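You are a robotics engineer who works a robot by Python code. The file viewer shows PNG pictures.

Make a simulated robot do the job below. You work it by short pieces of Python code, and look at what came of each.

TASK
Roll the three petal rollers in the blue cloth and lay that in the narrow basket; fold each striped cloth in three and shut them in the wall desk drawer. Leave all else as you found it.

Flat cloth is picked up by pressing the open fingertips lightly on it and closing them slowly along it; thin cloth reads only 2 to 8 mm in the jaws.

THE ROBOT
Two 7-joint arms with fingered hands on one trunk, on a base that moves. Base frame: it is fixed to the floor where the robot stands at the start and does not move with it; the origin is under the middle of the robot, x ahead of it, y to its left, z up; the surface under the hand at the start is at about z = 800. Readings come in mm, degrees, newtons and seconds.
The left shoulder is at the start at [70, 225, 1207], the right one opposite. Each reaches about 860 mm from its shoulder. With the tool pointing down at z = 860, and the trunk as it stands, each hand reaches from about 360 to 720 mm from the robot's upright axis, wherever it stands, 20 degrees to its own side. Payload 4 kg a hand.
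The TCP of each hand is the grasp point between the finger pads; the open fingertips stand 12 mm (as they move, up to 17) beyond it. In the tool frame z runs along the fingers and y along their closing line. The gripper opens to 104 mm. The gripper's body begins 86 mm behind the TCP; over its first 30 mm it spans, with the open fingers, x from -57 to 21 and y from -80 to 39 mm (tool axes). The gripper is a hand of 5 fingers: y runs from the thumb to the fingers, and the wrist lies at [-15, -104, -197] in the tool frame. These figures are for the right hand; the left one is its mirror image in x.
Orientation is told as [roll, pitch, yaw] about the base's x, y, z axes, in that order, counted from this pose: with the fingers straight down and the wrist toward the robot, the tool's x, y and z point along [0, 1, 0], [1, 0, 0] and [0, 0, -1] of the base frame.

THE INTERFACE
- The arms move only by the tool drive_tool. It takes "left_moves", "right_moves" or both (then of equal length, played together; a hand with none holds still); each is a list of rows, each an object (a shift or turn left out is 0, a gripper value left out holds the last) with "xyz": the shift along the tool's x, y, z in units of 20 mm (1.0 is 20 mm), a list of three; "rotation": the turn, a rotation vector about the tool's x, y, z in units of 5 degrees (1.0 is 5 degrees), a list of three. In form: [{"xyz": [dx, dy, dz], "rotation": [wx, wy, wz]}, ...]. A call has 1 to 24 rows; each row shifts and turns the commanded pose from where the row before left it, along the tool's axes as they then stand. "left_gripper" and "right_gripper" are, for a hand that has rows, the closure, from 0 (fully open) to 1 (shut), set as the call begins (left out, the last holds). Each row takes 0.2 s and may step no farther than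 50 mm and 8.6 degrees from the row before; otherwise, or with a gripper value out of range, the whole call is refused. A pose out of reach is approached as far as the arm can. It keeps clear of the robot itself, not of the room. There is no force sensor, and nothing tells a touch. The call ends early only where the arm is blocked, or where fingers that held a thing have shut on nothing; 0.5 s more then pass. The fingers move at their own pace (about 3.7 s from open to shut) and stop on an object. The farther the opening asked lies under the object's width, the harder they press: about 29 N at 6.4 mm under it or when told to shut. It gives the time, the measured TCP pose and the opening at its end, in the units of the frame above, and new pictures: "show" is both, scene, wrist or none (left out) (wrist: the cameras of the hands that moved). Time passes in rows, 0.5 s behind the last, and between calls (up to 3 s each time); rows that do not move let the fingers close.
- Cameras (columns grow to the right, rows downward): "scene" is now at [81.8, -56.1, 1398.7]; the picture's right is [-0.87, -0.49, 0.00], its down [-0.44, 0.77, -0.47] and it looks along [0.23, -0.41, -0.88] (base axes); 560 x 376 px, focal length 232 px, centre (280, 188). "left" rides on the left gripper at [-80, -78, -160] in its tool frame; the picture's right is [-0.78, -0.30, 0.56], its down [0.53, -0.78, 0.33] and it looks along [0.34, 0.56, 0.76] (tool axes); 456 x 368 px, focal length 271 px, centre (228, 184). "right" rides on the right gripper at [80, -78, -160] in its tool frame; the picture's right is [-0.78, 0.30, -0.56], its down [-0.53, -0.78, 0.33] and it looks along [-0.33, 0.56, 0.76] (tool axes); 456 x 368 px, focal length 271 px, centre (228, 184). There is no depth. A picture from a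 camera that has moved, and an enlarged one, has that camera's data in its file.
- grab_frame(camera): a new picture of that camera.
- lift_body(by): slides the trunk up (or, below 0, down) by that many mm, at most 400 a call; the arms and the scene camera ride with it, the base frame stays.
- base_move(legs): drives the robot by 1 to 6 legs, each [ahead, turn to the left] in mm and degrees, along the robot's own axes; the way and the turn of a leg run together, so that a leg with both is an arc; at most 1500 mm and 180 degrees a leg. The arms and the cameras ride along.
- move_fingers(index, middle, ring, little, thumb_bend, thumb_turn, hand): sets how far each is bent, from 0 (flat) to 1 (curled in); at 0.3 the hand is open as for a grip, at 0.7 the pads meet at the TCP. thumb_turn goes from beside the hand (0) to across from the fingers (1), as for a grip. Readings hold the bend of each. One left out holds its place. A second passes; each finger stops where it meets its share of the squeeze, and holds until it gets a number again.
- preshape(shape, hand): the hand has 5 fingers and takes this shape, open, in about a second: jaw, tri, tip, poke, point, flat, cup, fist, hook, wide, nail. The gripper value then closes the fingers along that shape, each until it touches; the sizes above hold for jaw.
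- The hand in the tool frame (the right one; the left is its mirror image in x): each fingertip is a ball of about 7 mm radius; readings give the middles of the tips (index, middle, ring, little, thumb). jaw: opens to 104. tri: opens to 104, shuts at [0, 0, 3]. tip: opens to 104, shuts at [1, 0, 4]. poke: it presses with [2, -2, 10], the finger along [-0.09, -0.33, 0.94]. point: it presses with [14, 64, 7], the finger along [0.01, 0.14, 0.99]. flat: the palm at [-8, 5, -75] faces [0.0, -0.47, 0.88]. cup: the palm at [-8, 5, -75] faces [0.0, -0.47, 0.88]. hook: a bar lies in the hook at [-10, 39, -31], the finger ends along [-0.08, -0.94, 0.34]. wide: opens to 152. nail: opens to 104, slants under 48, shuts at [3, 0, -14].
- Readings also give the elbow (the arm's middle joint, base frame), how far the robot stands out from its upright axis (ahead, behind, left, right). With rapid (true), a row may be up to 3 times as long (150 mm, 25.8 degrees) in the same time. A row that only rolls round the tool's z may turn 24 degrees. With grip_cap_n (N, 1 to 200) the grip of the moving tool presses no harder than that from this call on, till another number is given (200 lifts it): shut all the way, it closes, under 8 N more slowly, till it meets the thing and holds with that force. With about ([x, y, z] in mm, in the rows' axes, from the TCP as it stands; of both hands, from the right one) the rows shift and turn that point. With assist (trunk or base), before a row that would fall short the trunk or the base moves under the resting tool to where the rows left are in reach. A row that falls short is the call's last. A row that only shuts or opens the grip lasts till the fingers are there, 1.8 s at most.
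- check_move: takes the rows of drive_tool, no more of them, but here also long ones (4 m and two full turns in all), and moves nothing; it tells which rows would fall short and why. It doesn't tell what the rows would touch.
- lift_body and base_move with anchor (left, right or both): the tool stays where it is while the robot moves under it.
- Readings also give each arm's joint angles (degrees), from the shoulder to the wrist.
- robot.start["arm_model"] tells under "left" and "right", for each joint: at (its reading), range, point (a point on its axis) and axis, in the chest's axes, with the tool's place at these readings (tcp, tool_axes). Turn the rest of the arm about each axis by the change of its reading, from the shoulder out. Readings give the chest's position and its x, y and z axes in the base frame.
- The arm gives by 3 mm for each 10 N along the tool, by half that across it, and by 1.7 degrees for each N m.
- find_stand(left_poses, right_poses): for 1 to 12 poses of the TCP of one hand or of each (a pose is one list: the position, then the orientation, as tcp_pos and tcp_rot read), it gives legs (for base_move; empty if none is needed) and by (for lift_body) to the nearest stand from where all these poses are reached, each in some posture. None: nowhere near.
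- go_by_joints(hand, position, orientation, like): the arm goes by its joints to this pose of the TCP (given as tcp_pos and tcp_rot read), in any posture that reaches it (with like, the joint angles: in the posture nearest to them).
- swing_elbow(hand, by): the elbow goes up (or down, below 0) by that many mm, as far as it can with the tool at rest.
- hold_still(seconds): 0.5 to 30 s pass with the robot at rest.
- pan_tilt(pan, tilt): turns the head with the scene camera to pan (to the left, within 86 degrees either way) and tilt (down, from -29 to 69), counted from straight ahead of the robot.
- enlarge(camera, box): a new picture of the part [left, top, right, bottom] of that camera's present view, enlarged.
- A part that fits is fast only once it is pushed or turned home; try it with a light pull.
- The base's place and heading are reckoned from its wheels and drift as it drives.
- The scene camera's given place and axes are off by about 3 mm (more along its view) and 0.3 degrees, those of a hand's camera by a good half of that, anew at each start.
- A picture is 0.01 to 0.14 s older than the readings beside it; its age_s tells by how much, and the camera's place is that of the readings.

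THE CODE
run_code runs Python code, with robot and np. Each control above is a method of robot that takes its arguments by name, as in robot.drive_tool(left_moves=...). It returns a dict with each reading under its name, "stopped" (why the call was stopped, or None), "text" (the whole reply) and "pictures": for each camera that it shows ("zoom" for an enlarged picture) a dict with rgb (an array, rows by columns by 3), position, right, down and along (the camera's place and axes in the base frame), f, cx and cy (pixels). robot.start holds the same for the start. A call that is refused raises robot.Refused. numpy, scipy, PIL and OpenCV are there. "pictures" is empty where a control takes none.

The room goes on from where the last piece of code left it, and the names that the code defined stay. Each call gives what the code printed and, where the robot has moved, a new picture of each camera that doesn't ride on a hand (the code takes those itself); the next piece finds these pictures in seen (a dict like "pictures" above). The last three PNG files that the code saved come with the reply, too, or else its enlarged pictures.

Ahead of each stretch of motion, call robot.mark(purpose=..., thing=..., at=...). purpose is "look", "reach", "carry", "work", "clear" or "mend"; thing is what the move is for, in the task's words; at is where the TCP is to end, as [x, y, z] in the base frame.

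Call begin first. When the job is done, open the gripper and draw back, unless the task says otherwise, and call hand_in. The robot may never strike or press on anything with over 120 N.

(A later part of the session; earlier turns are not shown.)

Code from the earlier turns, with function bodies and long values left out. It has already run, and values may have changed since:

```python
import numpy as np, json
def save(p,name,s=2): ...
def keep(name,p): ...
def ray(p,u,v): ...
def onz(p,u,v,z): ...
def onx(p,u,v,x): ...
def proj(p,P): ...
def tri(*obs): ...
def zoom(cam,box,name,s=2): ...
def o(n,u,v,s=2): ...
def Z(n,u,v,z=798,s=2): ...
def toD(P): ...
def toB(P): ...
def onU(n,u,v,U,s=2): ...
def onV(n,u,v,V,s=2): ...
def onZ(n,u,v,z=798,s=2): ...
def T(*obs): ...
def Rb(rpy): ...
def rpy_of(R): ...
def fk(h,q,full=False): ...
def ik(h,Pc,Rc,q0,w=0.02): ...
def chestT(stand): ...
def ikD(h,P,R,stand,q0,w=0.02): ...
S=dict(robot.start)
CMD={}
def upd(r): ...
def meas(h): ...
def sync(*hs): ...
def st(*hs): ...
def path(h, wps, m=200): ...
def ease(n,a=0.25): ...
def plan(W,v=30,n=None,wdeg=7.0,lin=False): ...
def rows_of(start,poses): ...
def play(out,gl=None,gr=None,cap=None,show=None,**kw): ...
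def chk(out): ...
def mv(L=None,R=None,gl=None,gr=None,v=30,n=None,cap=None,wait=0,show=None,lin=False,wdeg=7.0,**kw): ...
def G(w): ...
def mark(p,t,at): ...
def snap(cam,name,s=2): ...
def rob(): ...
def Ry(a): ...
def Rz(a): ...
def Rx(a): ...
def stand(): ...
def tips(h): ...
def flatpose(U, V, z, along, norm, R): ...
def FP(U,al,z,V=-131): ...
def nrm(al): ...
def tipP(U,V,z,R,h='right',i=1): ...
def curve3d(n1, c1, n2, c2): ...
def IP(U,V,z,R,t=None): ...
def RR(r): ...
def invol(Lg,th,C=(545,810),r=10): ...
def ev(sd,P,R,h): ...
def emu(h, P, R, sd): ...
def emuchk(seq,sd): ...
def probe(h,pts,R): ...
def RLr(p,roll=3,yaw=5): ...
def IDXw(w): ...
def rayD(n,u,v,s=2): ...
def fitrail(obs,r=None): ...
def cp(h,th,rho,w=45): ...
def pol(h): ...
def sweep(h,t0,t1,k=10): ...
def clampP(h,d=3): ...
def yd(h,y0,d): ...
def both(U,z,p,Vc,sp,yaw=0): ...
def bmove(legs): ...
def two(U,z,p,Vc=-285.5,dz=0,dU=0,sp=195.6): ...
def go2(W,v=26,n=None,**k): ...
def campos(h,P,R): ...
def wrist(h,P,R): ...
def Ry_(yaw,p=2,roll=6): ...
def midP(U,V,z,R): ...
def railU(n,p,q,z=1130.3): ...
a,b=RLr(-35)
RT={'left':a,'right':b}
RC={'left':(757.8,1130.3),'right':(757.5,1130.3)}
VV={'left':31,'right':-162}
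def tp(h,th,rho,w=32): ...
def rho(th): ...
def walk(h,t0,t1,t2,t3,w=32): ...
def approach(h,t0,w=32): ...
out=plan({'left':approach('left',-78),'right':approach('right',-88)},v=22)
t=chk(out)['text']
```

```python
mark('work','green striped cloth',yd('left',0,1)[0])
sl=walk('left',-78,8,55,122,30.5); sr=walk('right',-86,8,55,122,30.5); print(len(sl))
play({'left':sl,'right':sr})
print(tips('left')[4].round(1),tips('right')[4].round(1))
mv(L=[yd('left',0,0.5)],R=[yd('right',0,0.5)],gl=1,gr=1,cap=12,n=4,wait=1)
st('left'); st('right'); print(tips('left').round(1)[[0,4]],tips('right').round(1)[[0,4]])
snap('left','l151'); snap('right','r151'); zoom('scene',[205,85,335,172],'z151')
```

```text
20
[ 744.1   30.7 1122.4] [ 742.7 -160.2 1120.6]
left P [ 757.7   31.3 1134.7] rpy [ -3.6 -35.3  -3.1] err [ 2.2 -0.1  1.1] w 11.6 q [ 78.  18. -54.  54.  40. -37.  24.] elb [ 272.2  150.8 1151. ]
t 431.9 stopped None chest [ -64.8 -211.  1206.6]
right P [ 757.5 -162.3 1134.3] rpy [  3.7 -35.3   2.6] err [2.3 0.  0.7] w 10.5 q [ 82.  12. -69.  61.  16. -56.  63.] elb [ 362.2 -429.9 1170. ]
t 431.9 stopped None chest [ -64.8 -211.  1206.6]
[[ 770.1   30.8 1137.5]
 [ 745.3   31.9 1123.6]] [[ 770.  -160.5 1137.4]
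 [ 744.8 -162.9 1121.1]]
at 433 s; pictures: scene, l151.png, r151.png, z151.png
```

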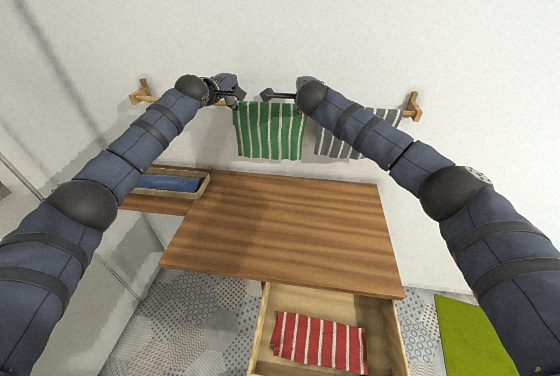

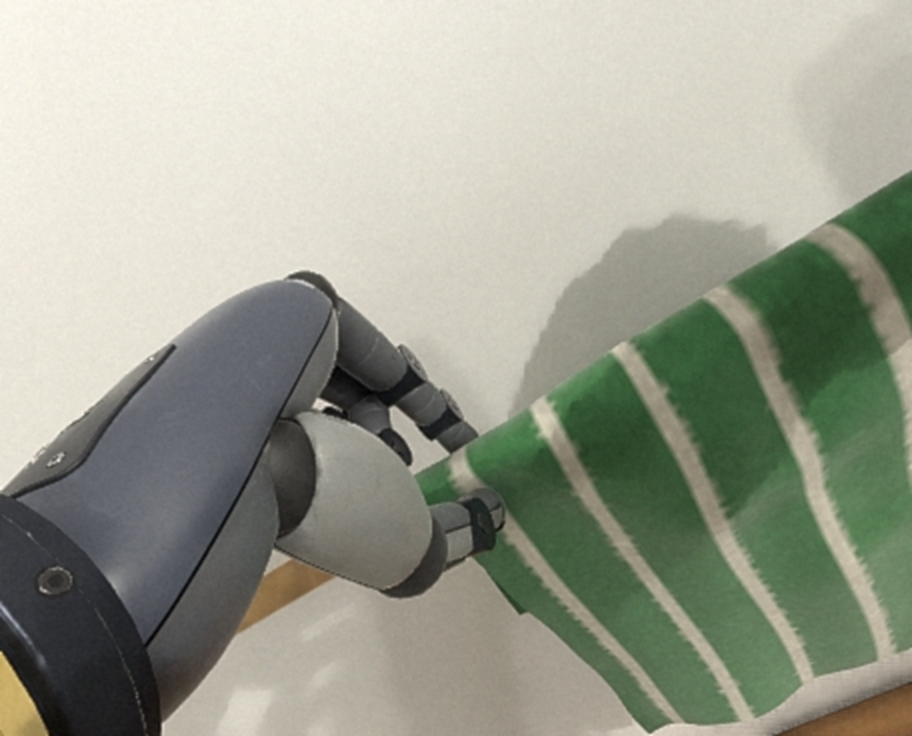

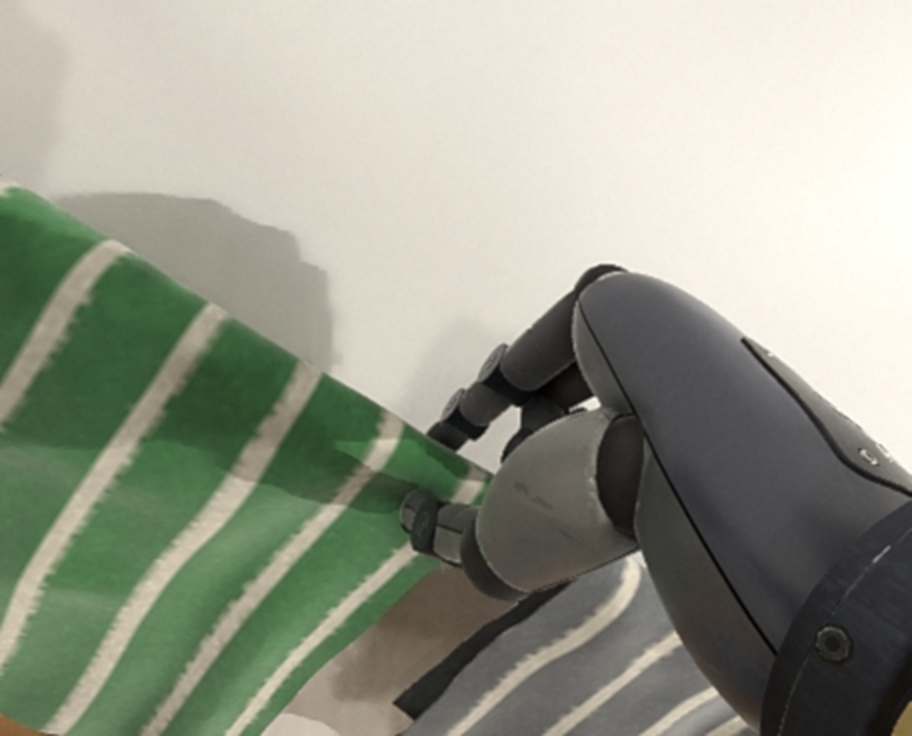

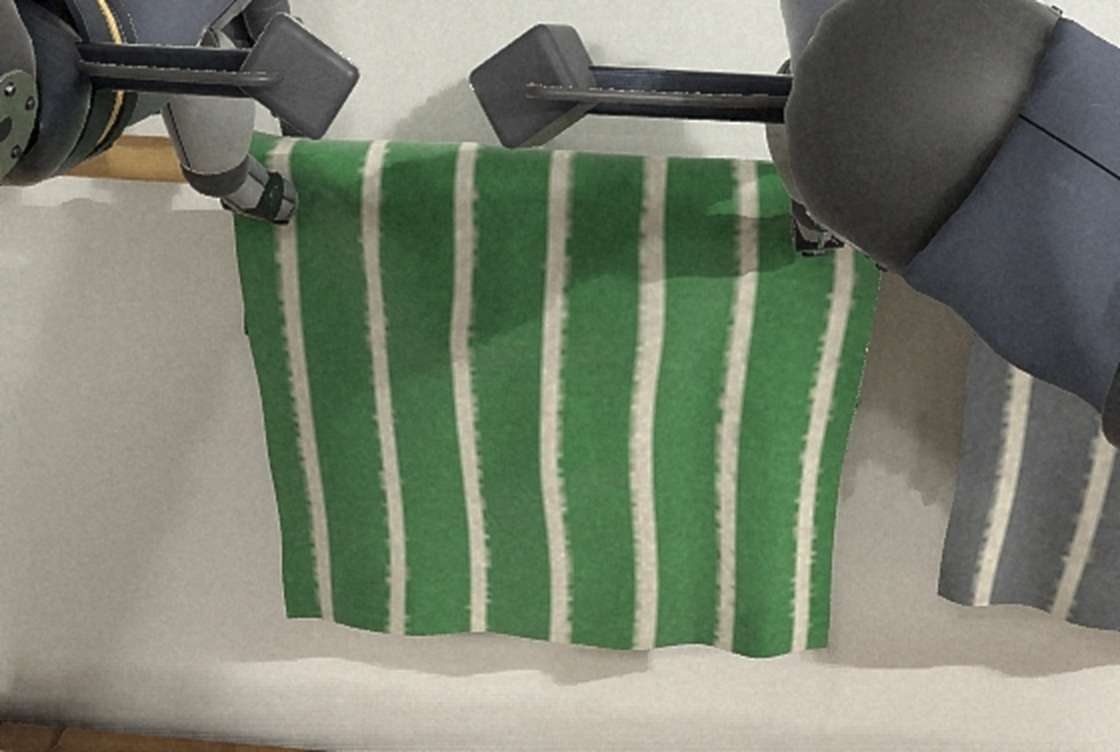

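```python
print('BL',T(o('l151',520,614),o('z151',245,334)),[onU('z151',245,334,U).round(0) for U in (765,775)])
print('FL',T(o('l151',652,732),o('z151',287,617)))
print('BR',[onU('z151',858,408,U).round(0) for U in (765,775)],'FR',[onU('z151',828,647,U).round(0) for U in (750,760,770)])
zoom('scene',[285,110,325,137],'z152')
```

```text
BL (array([ 761. ,   56.8, 1063.1]), [1.9, 2.1]) [array([ 765.,   60., 1061.]), array([ 775.,   64., 1056.])]
FL (array([799.5,  67.8, 904.5]), [3.5, 4.4])
BR [array([ 765., -180., 1047.]), array([ 775., -180., 1041.])] FR [array([ 750., -176.,  946.]), array([ 760., -176.,  939.]), array([ 770., -175.,  932.])]
at 434 s; pictures: z152.png
```

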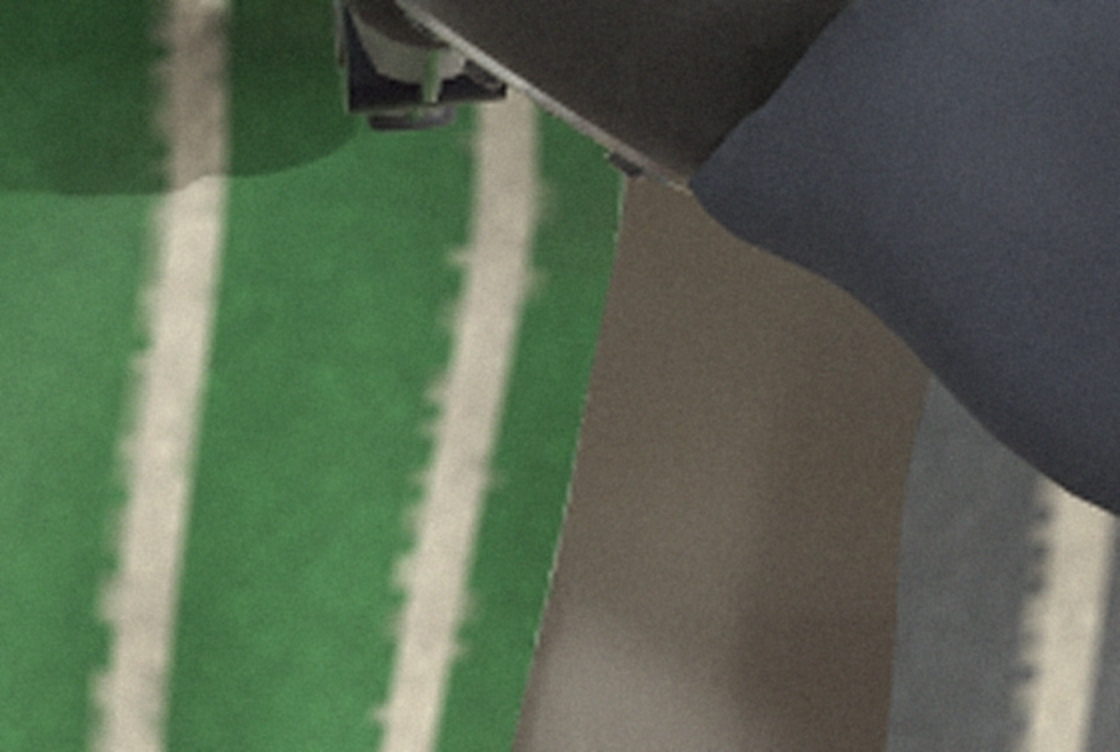

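```python
for n,p in [('r114',(415,566)),('r116',(383,720)),('r123',(397,719))]:
    print(n,[onU(n,*p,U).round(0) for U in (760,770,780)])
zoom('left',[230,280,350,368],'l152'); zoom('scene',[225,110,265,165],'z153')
print([onU('l151',520,614,U).round(0) for U in (760,770,780)])
```

```text
r114 [array([ 760.,   61., 1009.]), array([ 770.,   56., 1001.]), array([780.,  51., 993.])]
r116 [array([ 760.,   62., 1009.]), array([770.,  54., 996.]), array([780.,  47., 982.])]
r123 [array([ 760.,   61., 1008.]), array([770.,  54., 995.]), array([780.,  46., 982.])]
[array([ 760.,   55., 1064.]), array([ 770.,   60., 1054.]), array([ 780.,   65., 1044.])]
at 434 s; pictures: l152.png, z153.png
```

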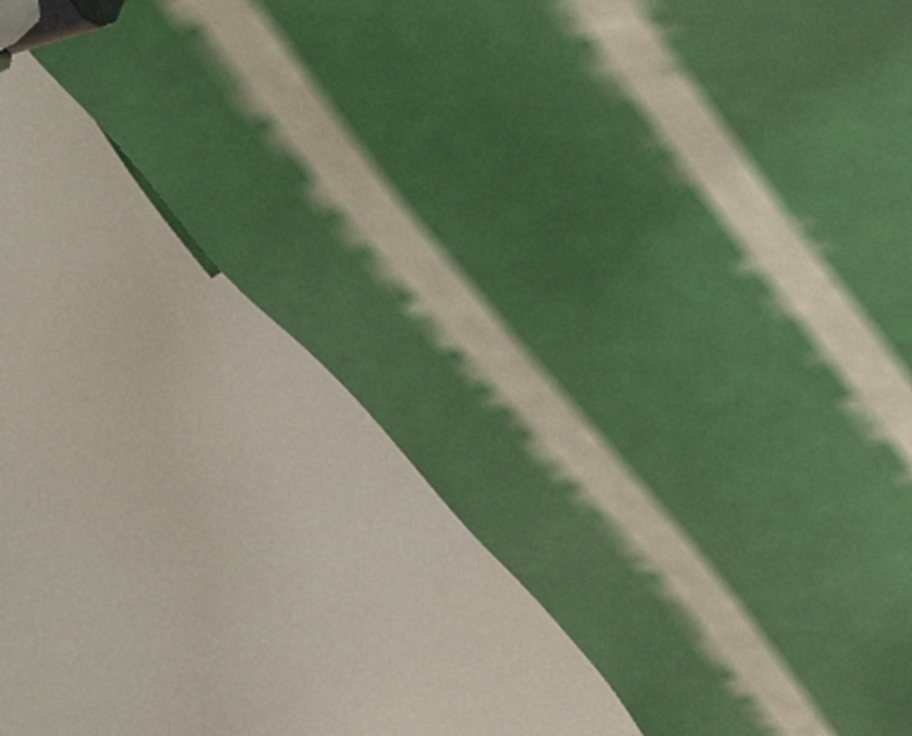

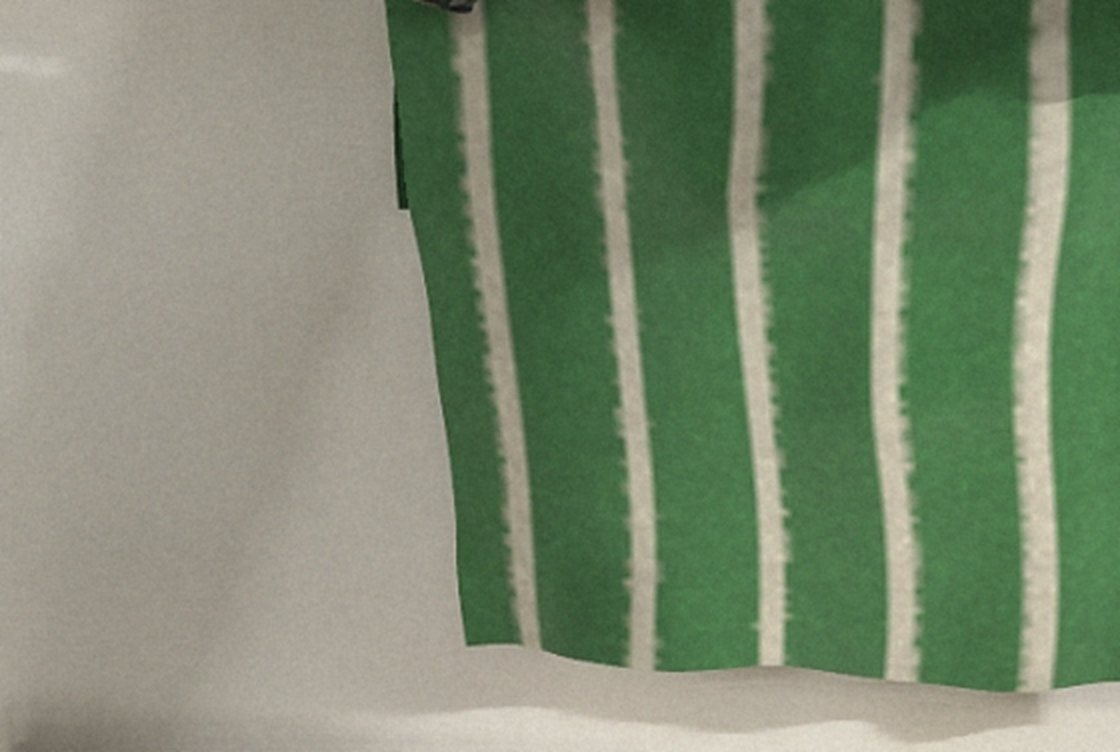

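```python
mark('work','green striped cloth',yd('left',0,22)[0])
mv(L=[yd('left',5,0.5)],gl=G(18),n=3)
play({'left':[yd('left',5,3),yd('left',5,5.8),yd('left',5,5.8),yd('left',-5,5.8),yd('left',-5,5.8),yd('left',-5,3),yd('left',-5,0)]})
mv(L=[yd('left',0,0)],gl=1,cap=12,n=3,wait=1)
st('left'); print(tips('left').round(1)[[0,4]])
snap('left','l154'); zoom('scene',[205,85,335,172],'z154')
```

```text
left P [ 755.7   32.1 1133.1] rpy [ -3.7 -35.1  -2.9] err [-0.1  0.8 -0.1] w 12.4 q [ 78.  18. -54.  54.  39. -38.  24.] elb [ 271.8  151.7 1149. ]
t 438.8 stopped None chest [ -65.7 -211.1 1206.5]
[[ 769.3   29.2 1138.7]
 [ 746.2   32.2 1122.3]]
at 439 s; pictures: scene, l154.png, z154.png
```

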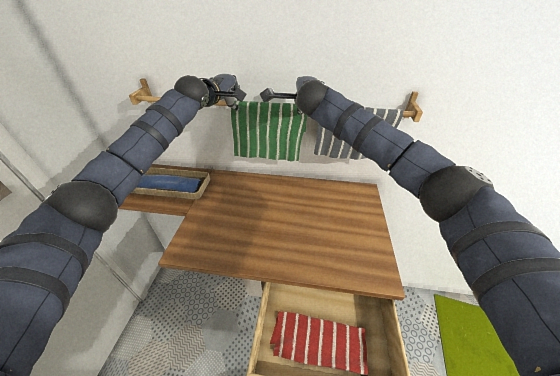

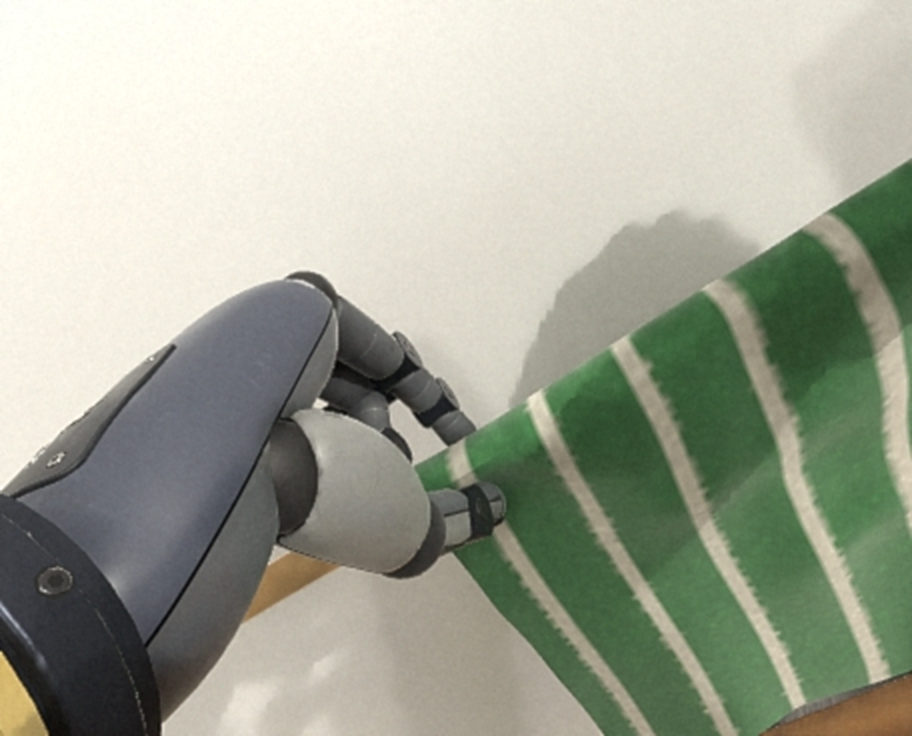

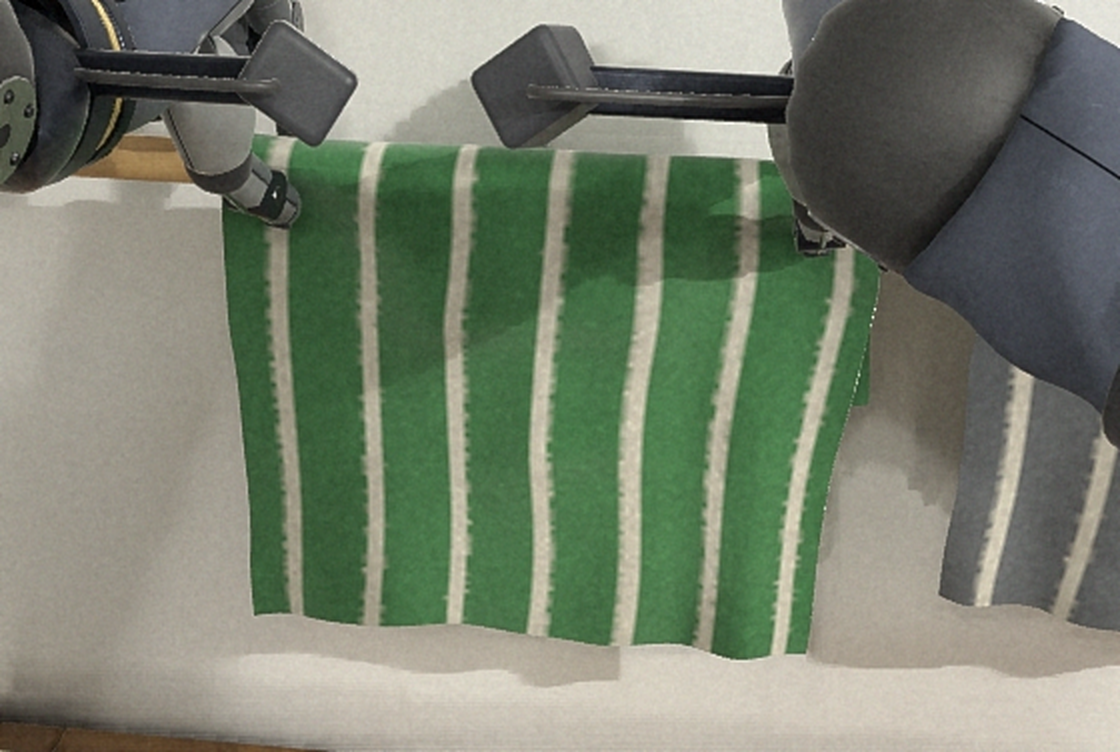

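```python
print([onU('z154',868,404,U).round(0) for U in (765,775)])
mark('carry','green striped cloth',[320,-280,910])
ds=[2.5,5,7.5,10,12,14,16,18,20,22]
play({'left':[yd('left',0,d) for d in ds],'right':[yd('right',0,d) for d in ds]},gl=1,gr=1,cap=12)
st('left'); st('right'); print(tips('left').round(1)[[0,4]],tips('right').round(1)[[0,4]])
zoom('left',[160,170,320,300],'l155'); zoom('right',[140,170,300,300],'r155'); zoom('scene',[205,85,335,172],'z155')
```

```text
[array([ 765., -183., 1049.]), array([ 775., -183., 1044.])]
left P [ 744.2   33.5 1150.5] rpy [ -3.7 -35.2  -3. ] err [ 1.   0.1 -0.6] w 7.8 q [ 78.  20. -53.  59.  39. -41.  26.] elb [ 266.9  162.6 1151. ]
t 441.9 stopped None chest [ -65.3 -210.9 1206.5]
right P [ 743.5 -163.6 1150.1] rpy [  3.7 -35.3   2.9] err [ 0.6  0.7 -1. ] w 0.0 q [ 83.  14. -68.  65.  16. -59.  62.] elb [ 362.2 -439.7 1173. ]
t 441.9 stopped None chest [ -65.3 -210.9 1206.5]
[[ 751.6   32.1 1152.6]
 [ 740.8   32.9 1146.2]] [[ 747.4 -160.7 1148. ]
 [ 735.  -163.4 1141.4]]
at 443 s; pictures: scene, l155.png, r155.png, z155.png
```

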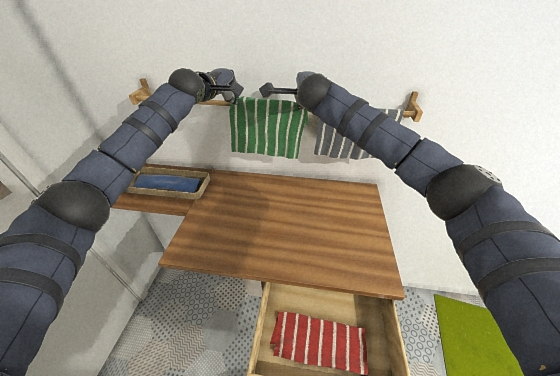

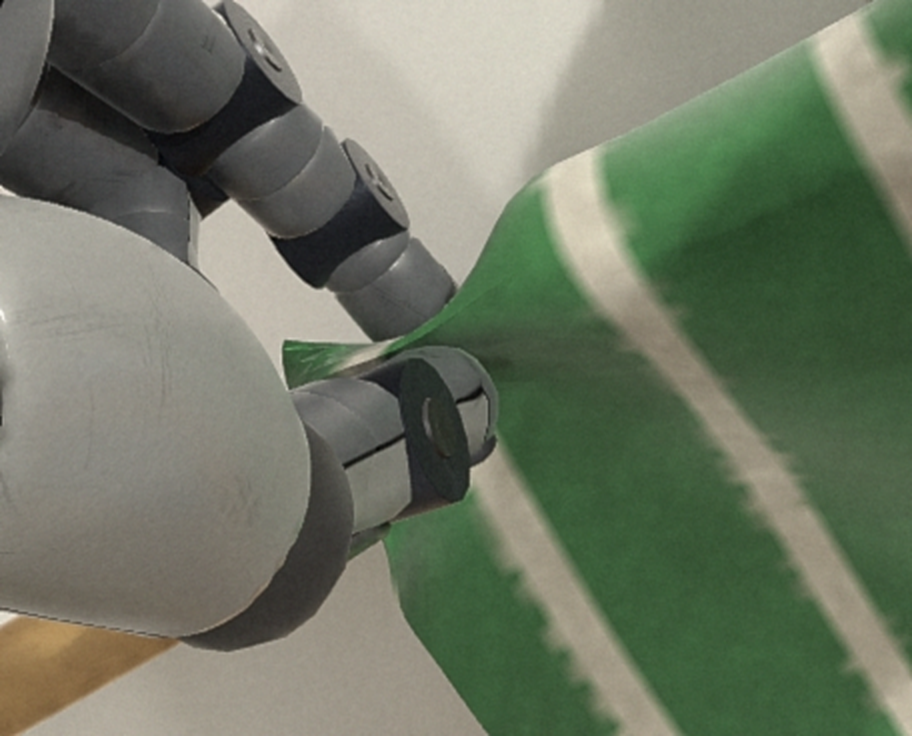

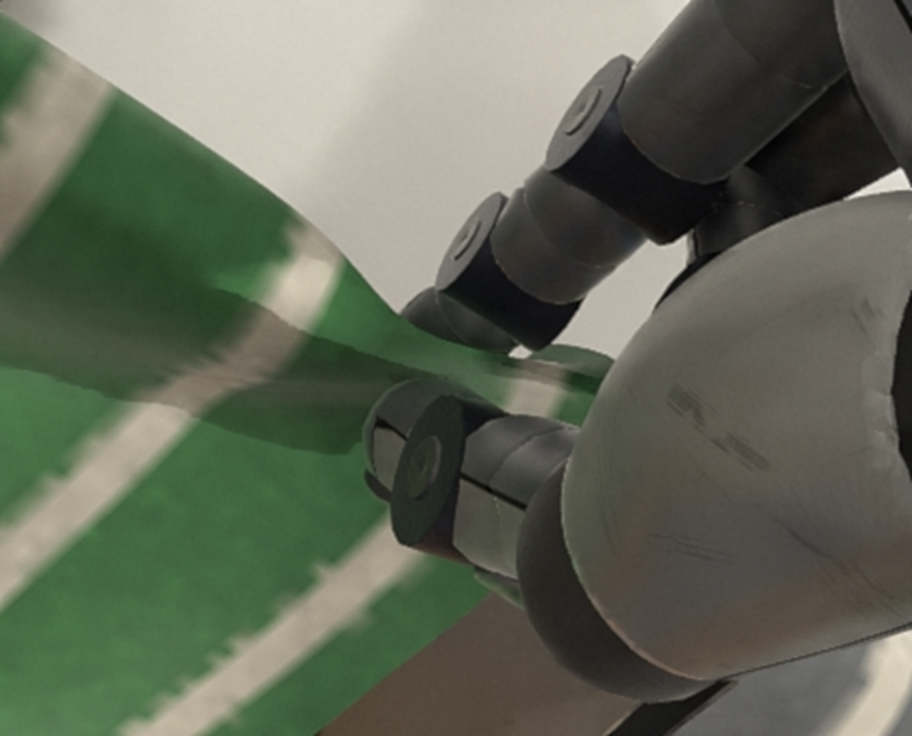

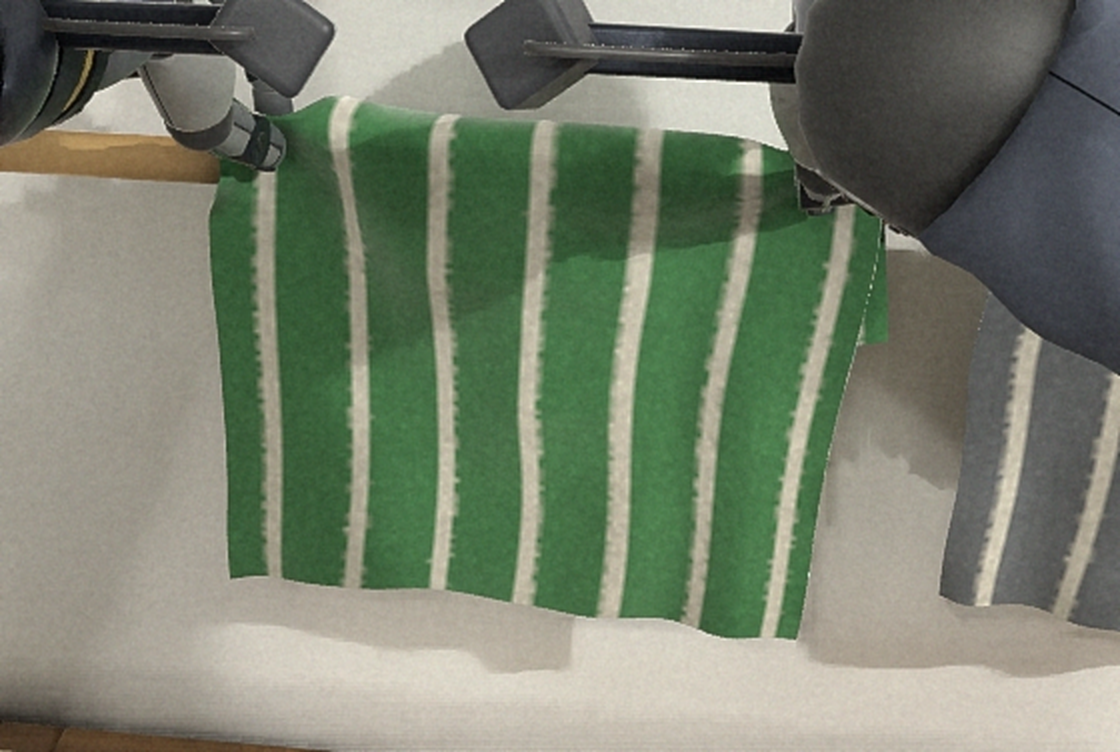

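```python
import inspect
print(st('left'),st('right'),stand())
snap('scene','g0'); snap('left','g0l'); snap('right','g0r')
```

```text
left P [ 744.2   33.5 1150.5] rpy [ -3.7 -35.2  -3. ] err [ 1.   0.1 -0.6] w 7.8 q [ 78.  20. -53.  59.  39. -41.  26.] elb [ 266.9  162.6 1151. ]
t 441.9 stopped None chest [ -65.3 -210.9 1206.5]
right P [ 743.5 -163.6 1150.1] rpy [  3.7 -35.3   2.9] err [ 0.6  0.7 -1. ] w 0.0 q [ 83.  14. -68.  65.  16. -59.  62.] elb [ 362.2 -439.7 1173. ]
t 441.9 stopped None chest [ -65.3 -210.9 1206.5]
None None (np.float64(-65.2705531263438), np.float64(-210.8794084176574), np.float64(7.700000000000003), np.float64(1206.5000000000002))
at 444 s; pictures: g0.png, g0l.png, g0r.png
```

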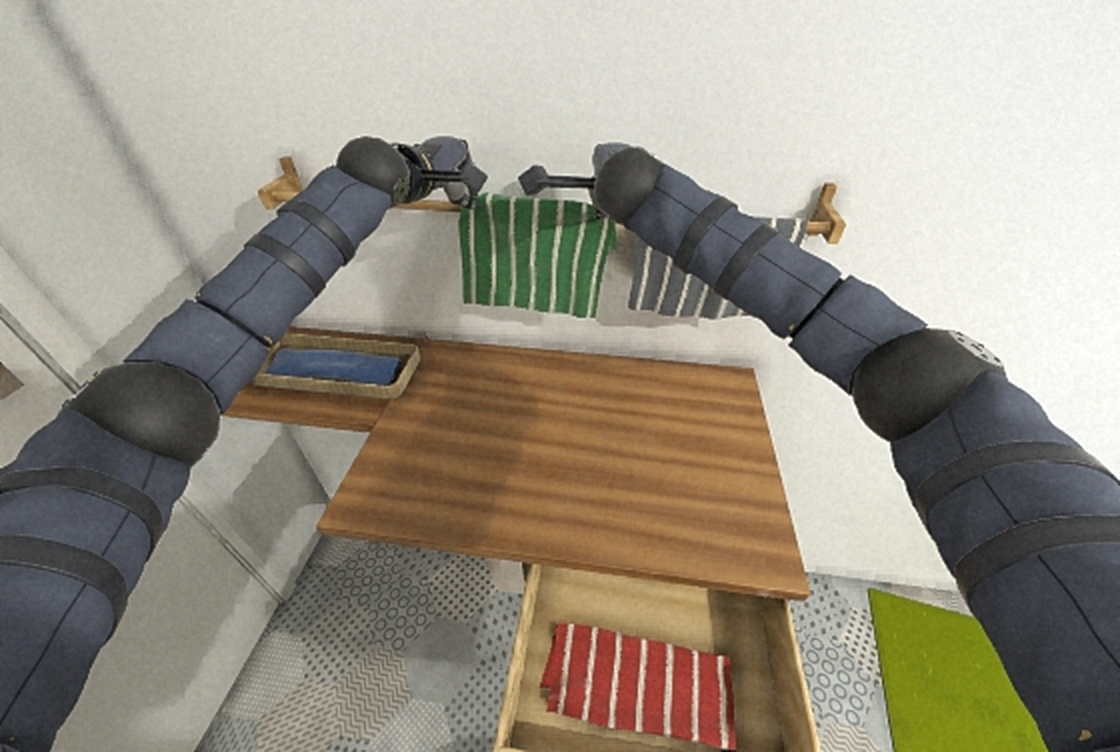

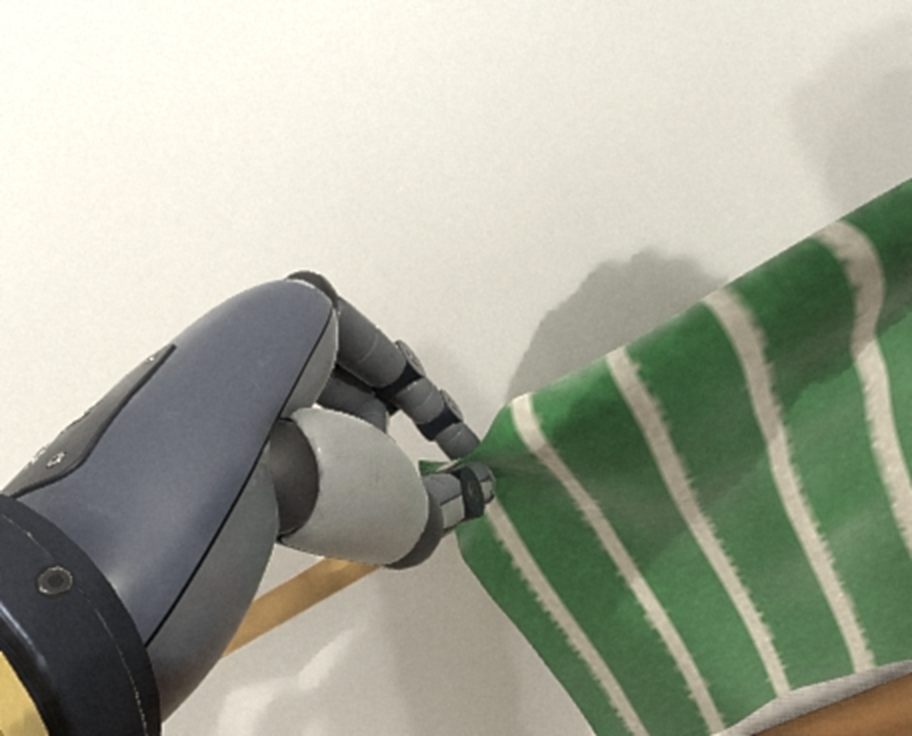

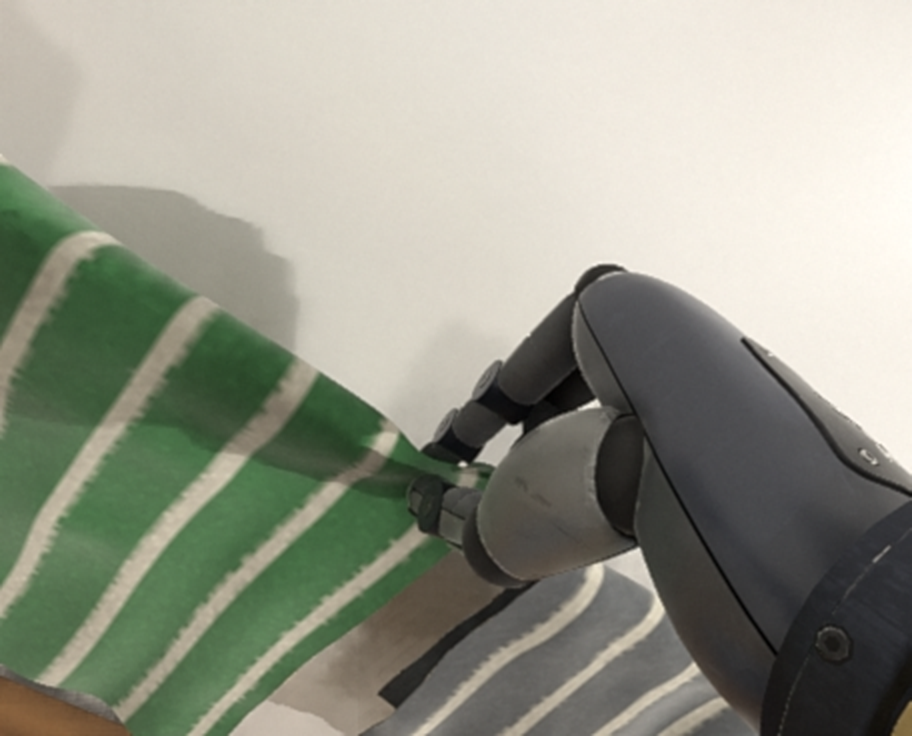

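```python
zoom('right',[170,190,290,290],'zr'); zoom('left',[180,190,300,290],'zl')
print(tips('left'),tips('right'))
print(S['right_width'],S['left_width'])
print({k:v for k,v in S.items() if 'right' in k and 'pictures' not in k})
```

```text
[[ 751.6   32.1 1152.6]
 [ 709.3   47.  1196. ]
 [ 705.6   64.6 1199.5]
 [ 702.9   77.3 1202. ]
 [ 740.8   32.9 1146.2]] [[ 747.4 -160.7 1148. ]
 [ 709.5 -178.  1195.2]
 [ 704.3 -193.8 1199.7]
 [ 701.8 -207.7 1203.7]
 [ 735.  -163.4 1141.4]]
0.0 7.8
{'right_tcp_pos': [612.7, -451.9, 1150.1], 'right_tcp_rot': [3.7, -35.3, -21.1], 'right_width': 0.0, 'right_shape': 'tip', 'right_bend': [0.7, 1.0, 1.0, 1.0, 0.65, 1.0], 'right_fingertips': [[2.5, 2.1, 4.2], [-8.9, -2.3, -57.6], [-24.0, -4.5, -65.7], [-37.4, -4.9, -71.7], [0.5, -12.0, 2.2]], 'right_joint angles': [82.8, 13.6, -67.9, 65.3, 16.5, -59.3, 62.4], 'right_elbow': [152.0, -549.0, 1173.0], "right joints allow a turn about the tool's z of": [60.0, -80.0], 'stopped in row 5 (right hand)': 'the held thing left the tool; the commanded pose is now the measured one', 'stopped in row 7 (right hand)': 'the arm was blocked; the commanded pose is now the measured one'}
at 444 s; pictures: zr.png, zl.png
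```

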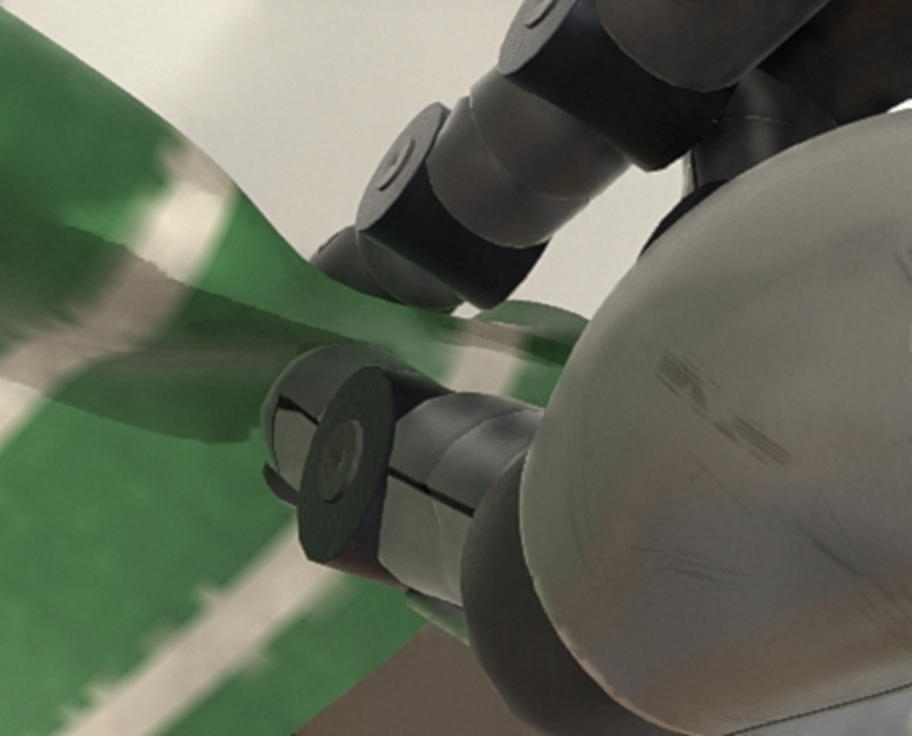

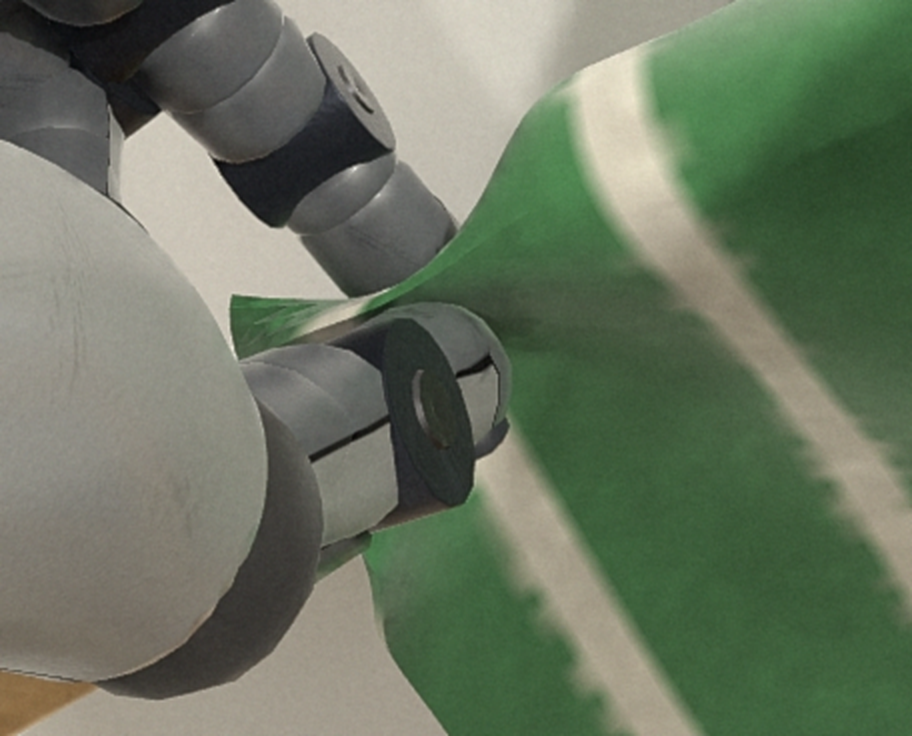

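```python
sp=float(np.linalg.norm(CMD['left'][0]-CMD['right'][0])); Vc=float((CMD['left'][0][1]+CMD['right'][0][1])/2); print(sp,Vc)
Dst=(-175,-220,0,1207)
e=both(410,1085,-5,-280,sp); E=(emu('left',*e[0],Dst),emu('right',*e[1],Dst)); print(E[0][0],E[1][0])
mid=(E[0][0]+E[1][0])/2
W=[both(722,1180,-30,Vc,sp),both(685,1196,-24,Vc,sp),both(630,1180,-15,Vc-15,sp,1.5),both(585,1135,-10,Vc-65,sp,4.5),E]
out=plan({'left':[w[0] for w in W],'right':[w[1] for w in W]},v=26); print(len(out['left']),chk(out)['text'][:400])
print([round(np.linalg.norm(a[0]-b[0]),1) for a,b in zip(out['left'],out['right'])])
```

```text
197.73267443893658 -65.5
[ 509.2  -94.  1084.5] [ 535.7 -289.9 1084.5]
17 every row is in reach
left fingertips at the last pose, as now bent (base frame): [[435.0, -297.0, 1082.0], [424.0, -279.0, 1141.0], [428.0, -262.0, 1147.0], [431.0, -250.0, 1151.0], [422.0, -291.0, 1081.0]]
right fingertips at the last pose, as now bent (base frame): [[375.0, -480.0, 1081.0], [362.0, -493.0, 1141.0], [356.0, -508.0, 1148.0], [353.0, -520.0, 1152.0], [361.0, -479.0, 1081.0]]
[np.float64(197.7), np.float64(197.7), np.float64(197.7), np.float64(197.7), np.float64(197.7), np.float64(197.7), np.float64(197.7), np.float64(197.7), np.float64(197.7), np.float64(197.7), np.float64(197.7), np.float64(197.7), np.float64(197.7), np.float64(197.8), np.float64(197.7), np.float64(197.7), np.float64(197.7)]
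at 444 s; pictures: scene
```

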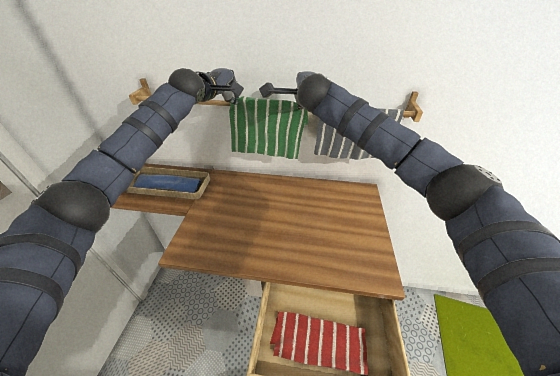

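```python
mark('carry','green striped cloth',mid)
play(out); st()
snap('left','g1l'); snap('right','g1r'); snap('scene','g1')
```

```text
left P [ 509.9  -93.9 1084. ] rpy [-3.  -5.4  2.7] err [ 0.6  0.1 -0.5] w 7.8 q [ 76.  24. -61. 103.  44. -94.  61.] elb [ 256.9  177.9 1142. ]
right P [ 536.2 -290.  1084.4] rpy [ 3.1 -5.2 12.7] err [ 0.5 -0.  -0.1] w 0.0 q [ 74.  43. -58. 110.  52. -86.  52.] elb [ 306.5 -602.4 1148. ]
t 447.3 stopped None chest [ -65.3 -211.2 1207.6]
at 448 s; pictures: scene, g1l.png, g1r.png, g1.png
```

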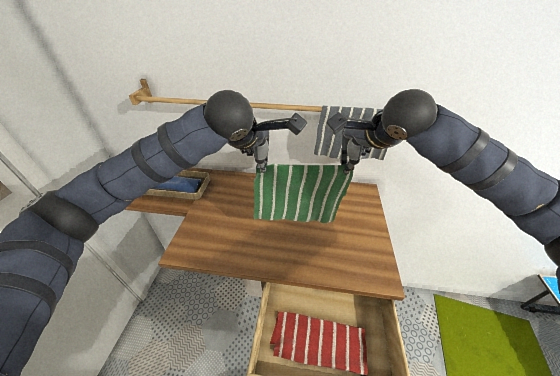

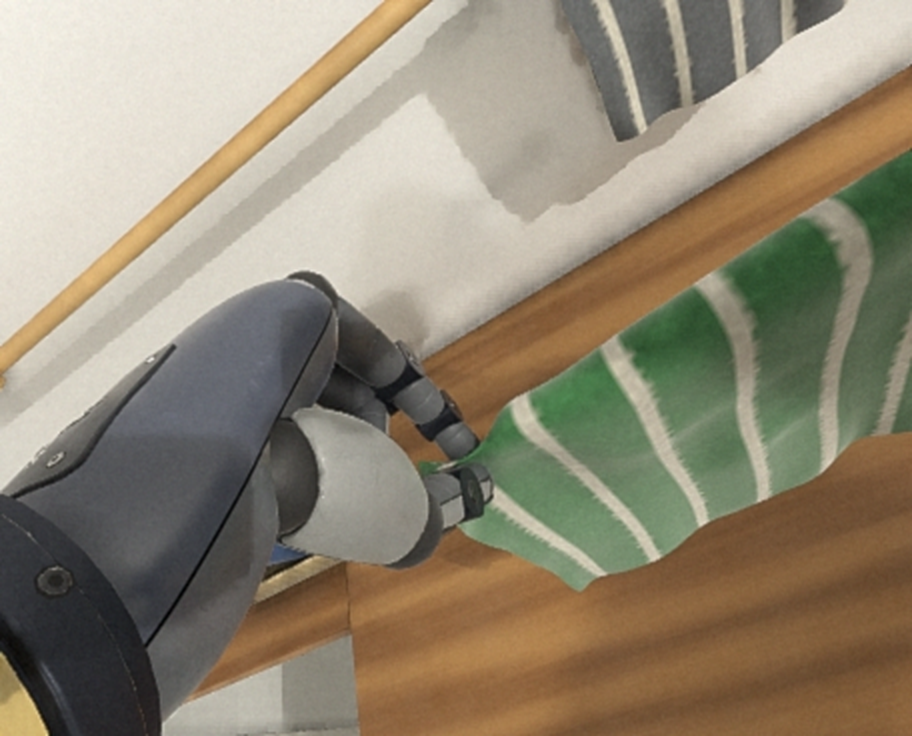

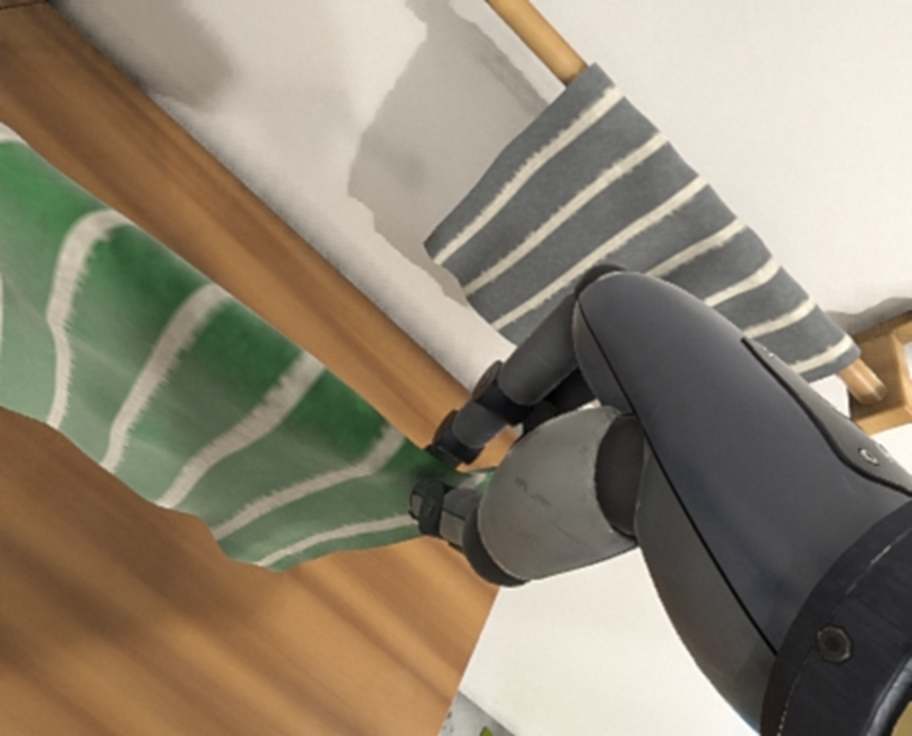

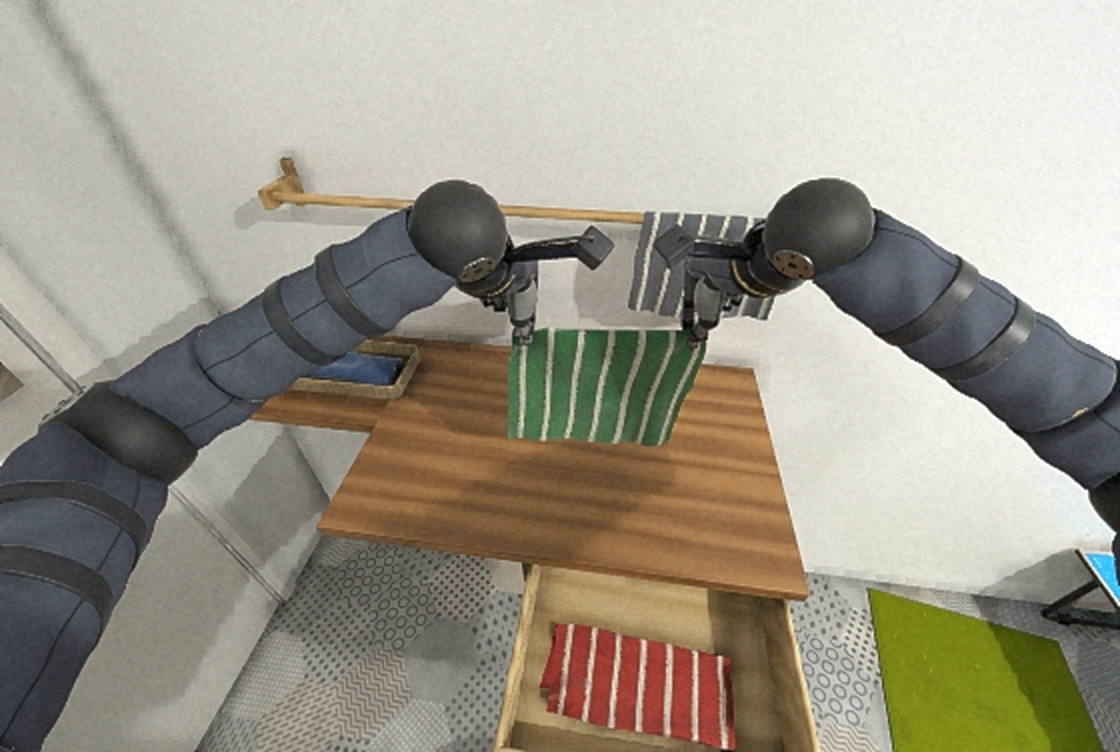

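```python
zoom('right',[200,20,440,210],'gy_r'); zoom('scene',[300,90,400,170],'gy_s')
mark('carry','green striped cloth',(410,-280,1085))
bmove([[-115,-7]]); st()
snap('scene','g2')
```

```text
None [-178.4 -220.2    0.7 1207.5]
left P [ 406.9 -174.1 1082.9] rpy [-3.1 -5.3 -4.3] err [ 0.6 -0.  -0.5] w 7.8 q [ 76.  24. -61. 103.  44. -94.  60.] elb [ 187.9  126.3 1140.9]
right P [ 409.3 -371.5 1083.7] rpy [ 3.  -5.1  5.7] err [ 0.5 -0.1 -0.1] w 0.0 q [ 74.  43. -58. 109.  52. -86.  52.] elb [ 142.2 -653.7 1148. ]
t 451.6 stopped None chest [-178.4 -220.2 1207.5]
at 452 s; pictures: scene, gy_r.png, gy_s.png, g2.png
```

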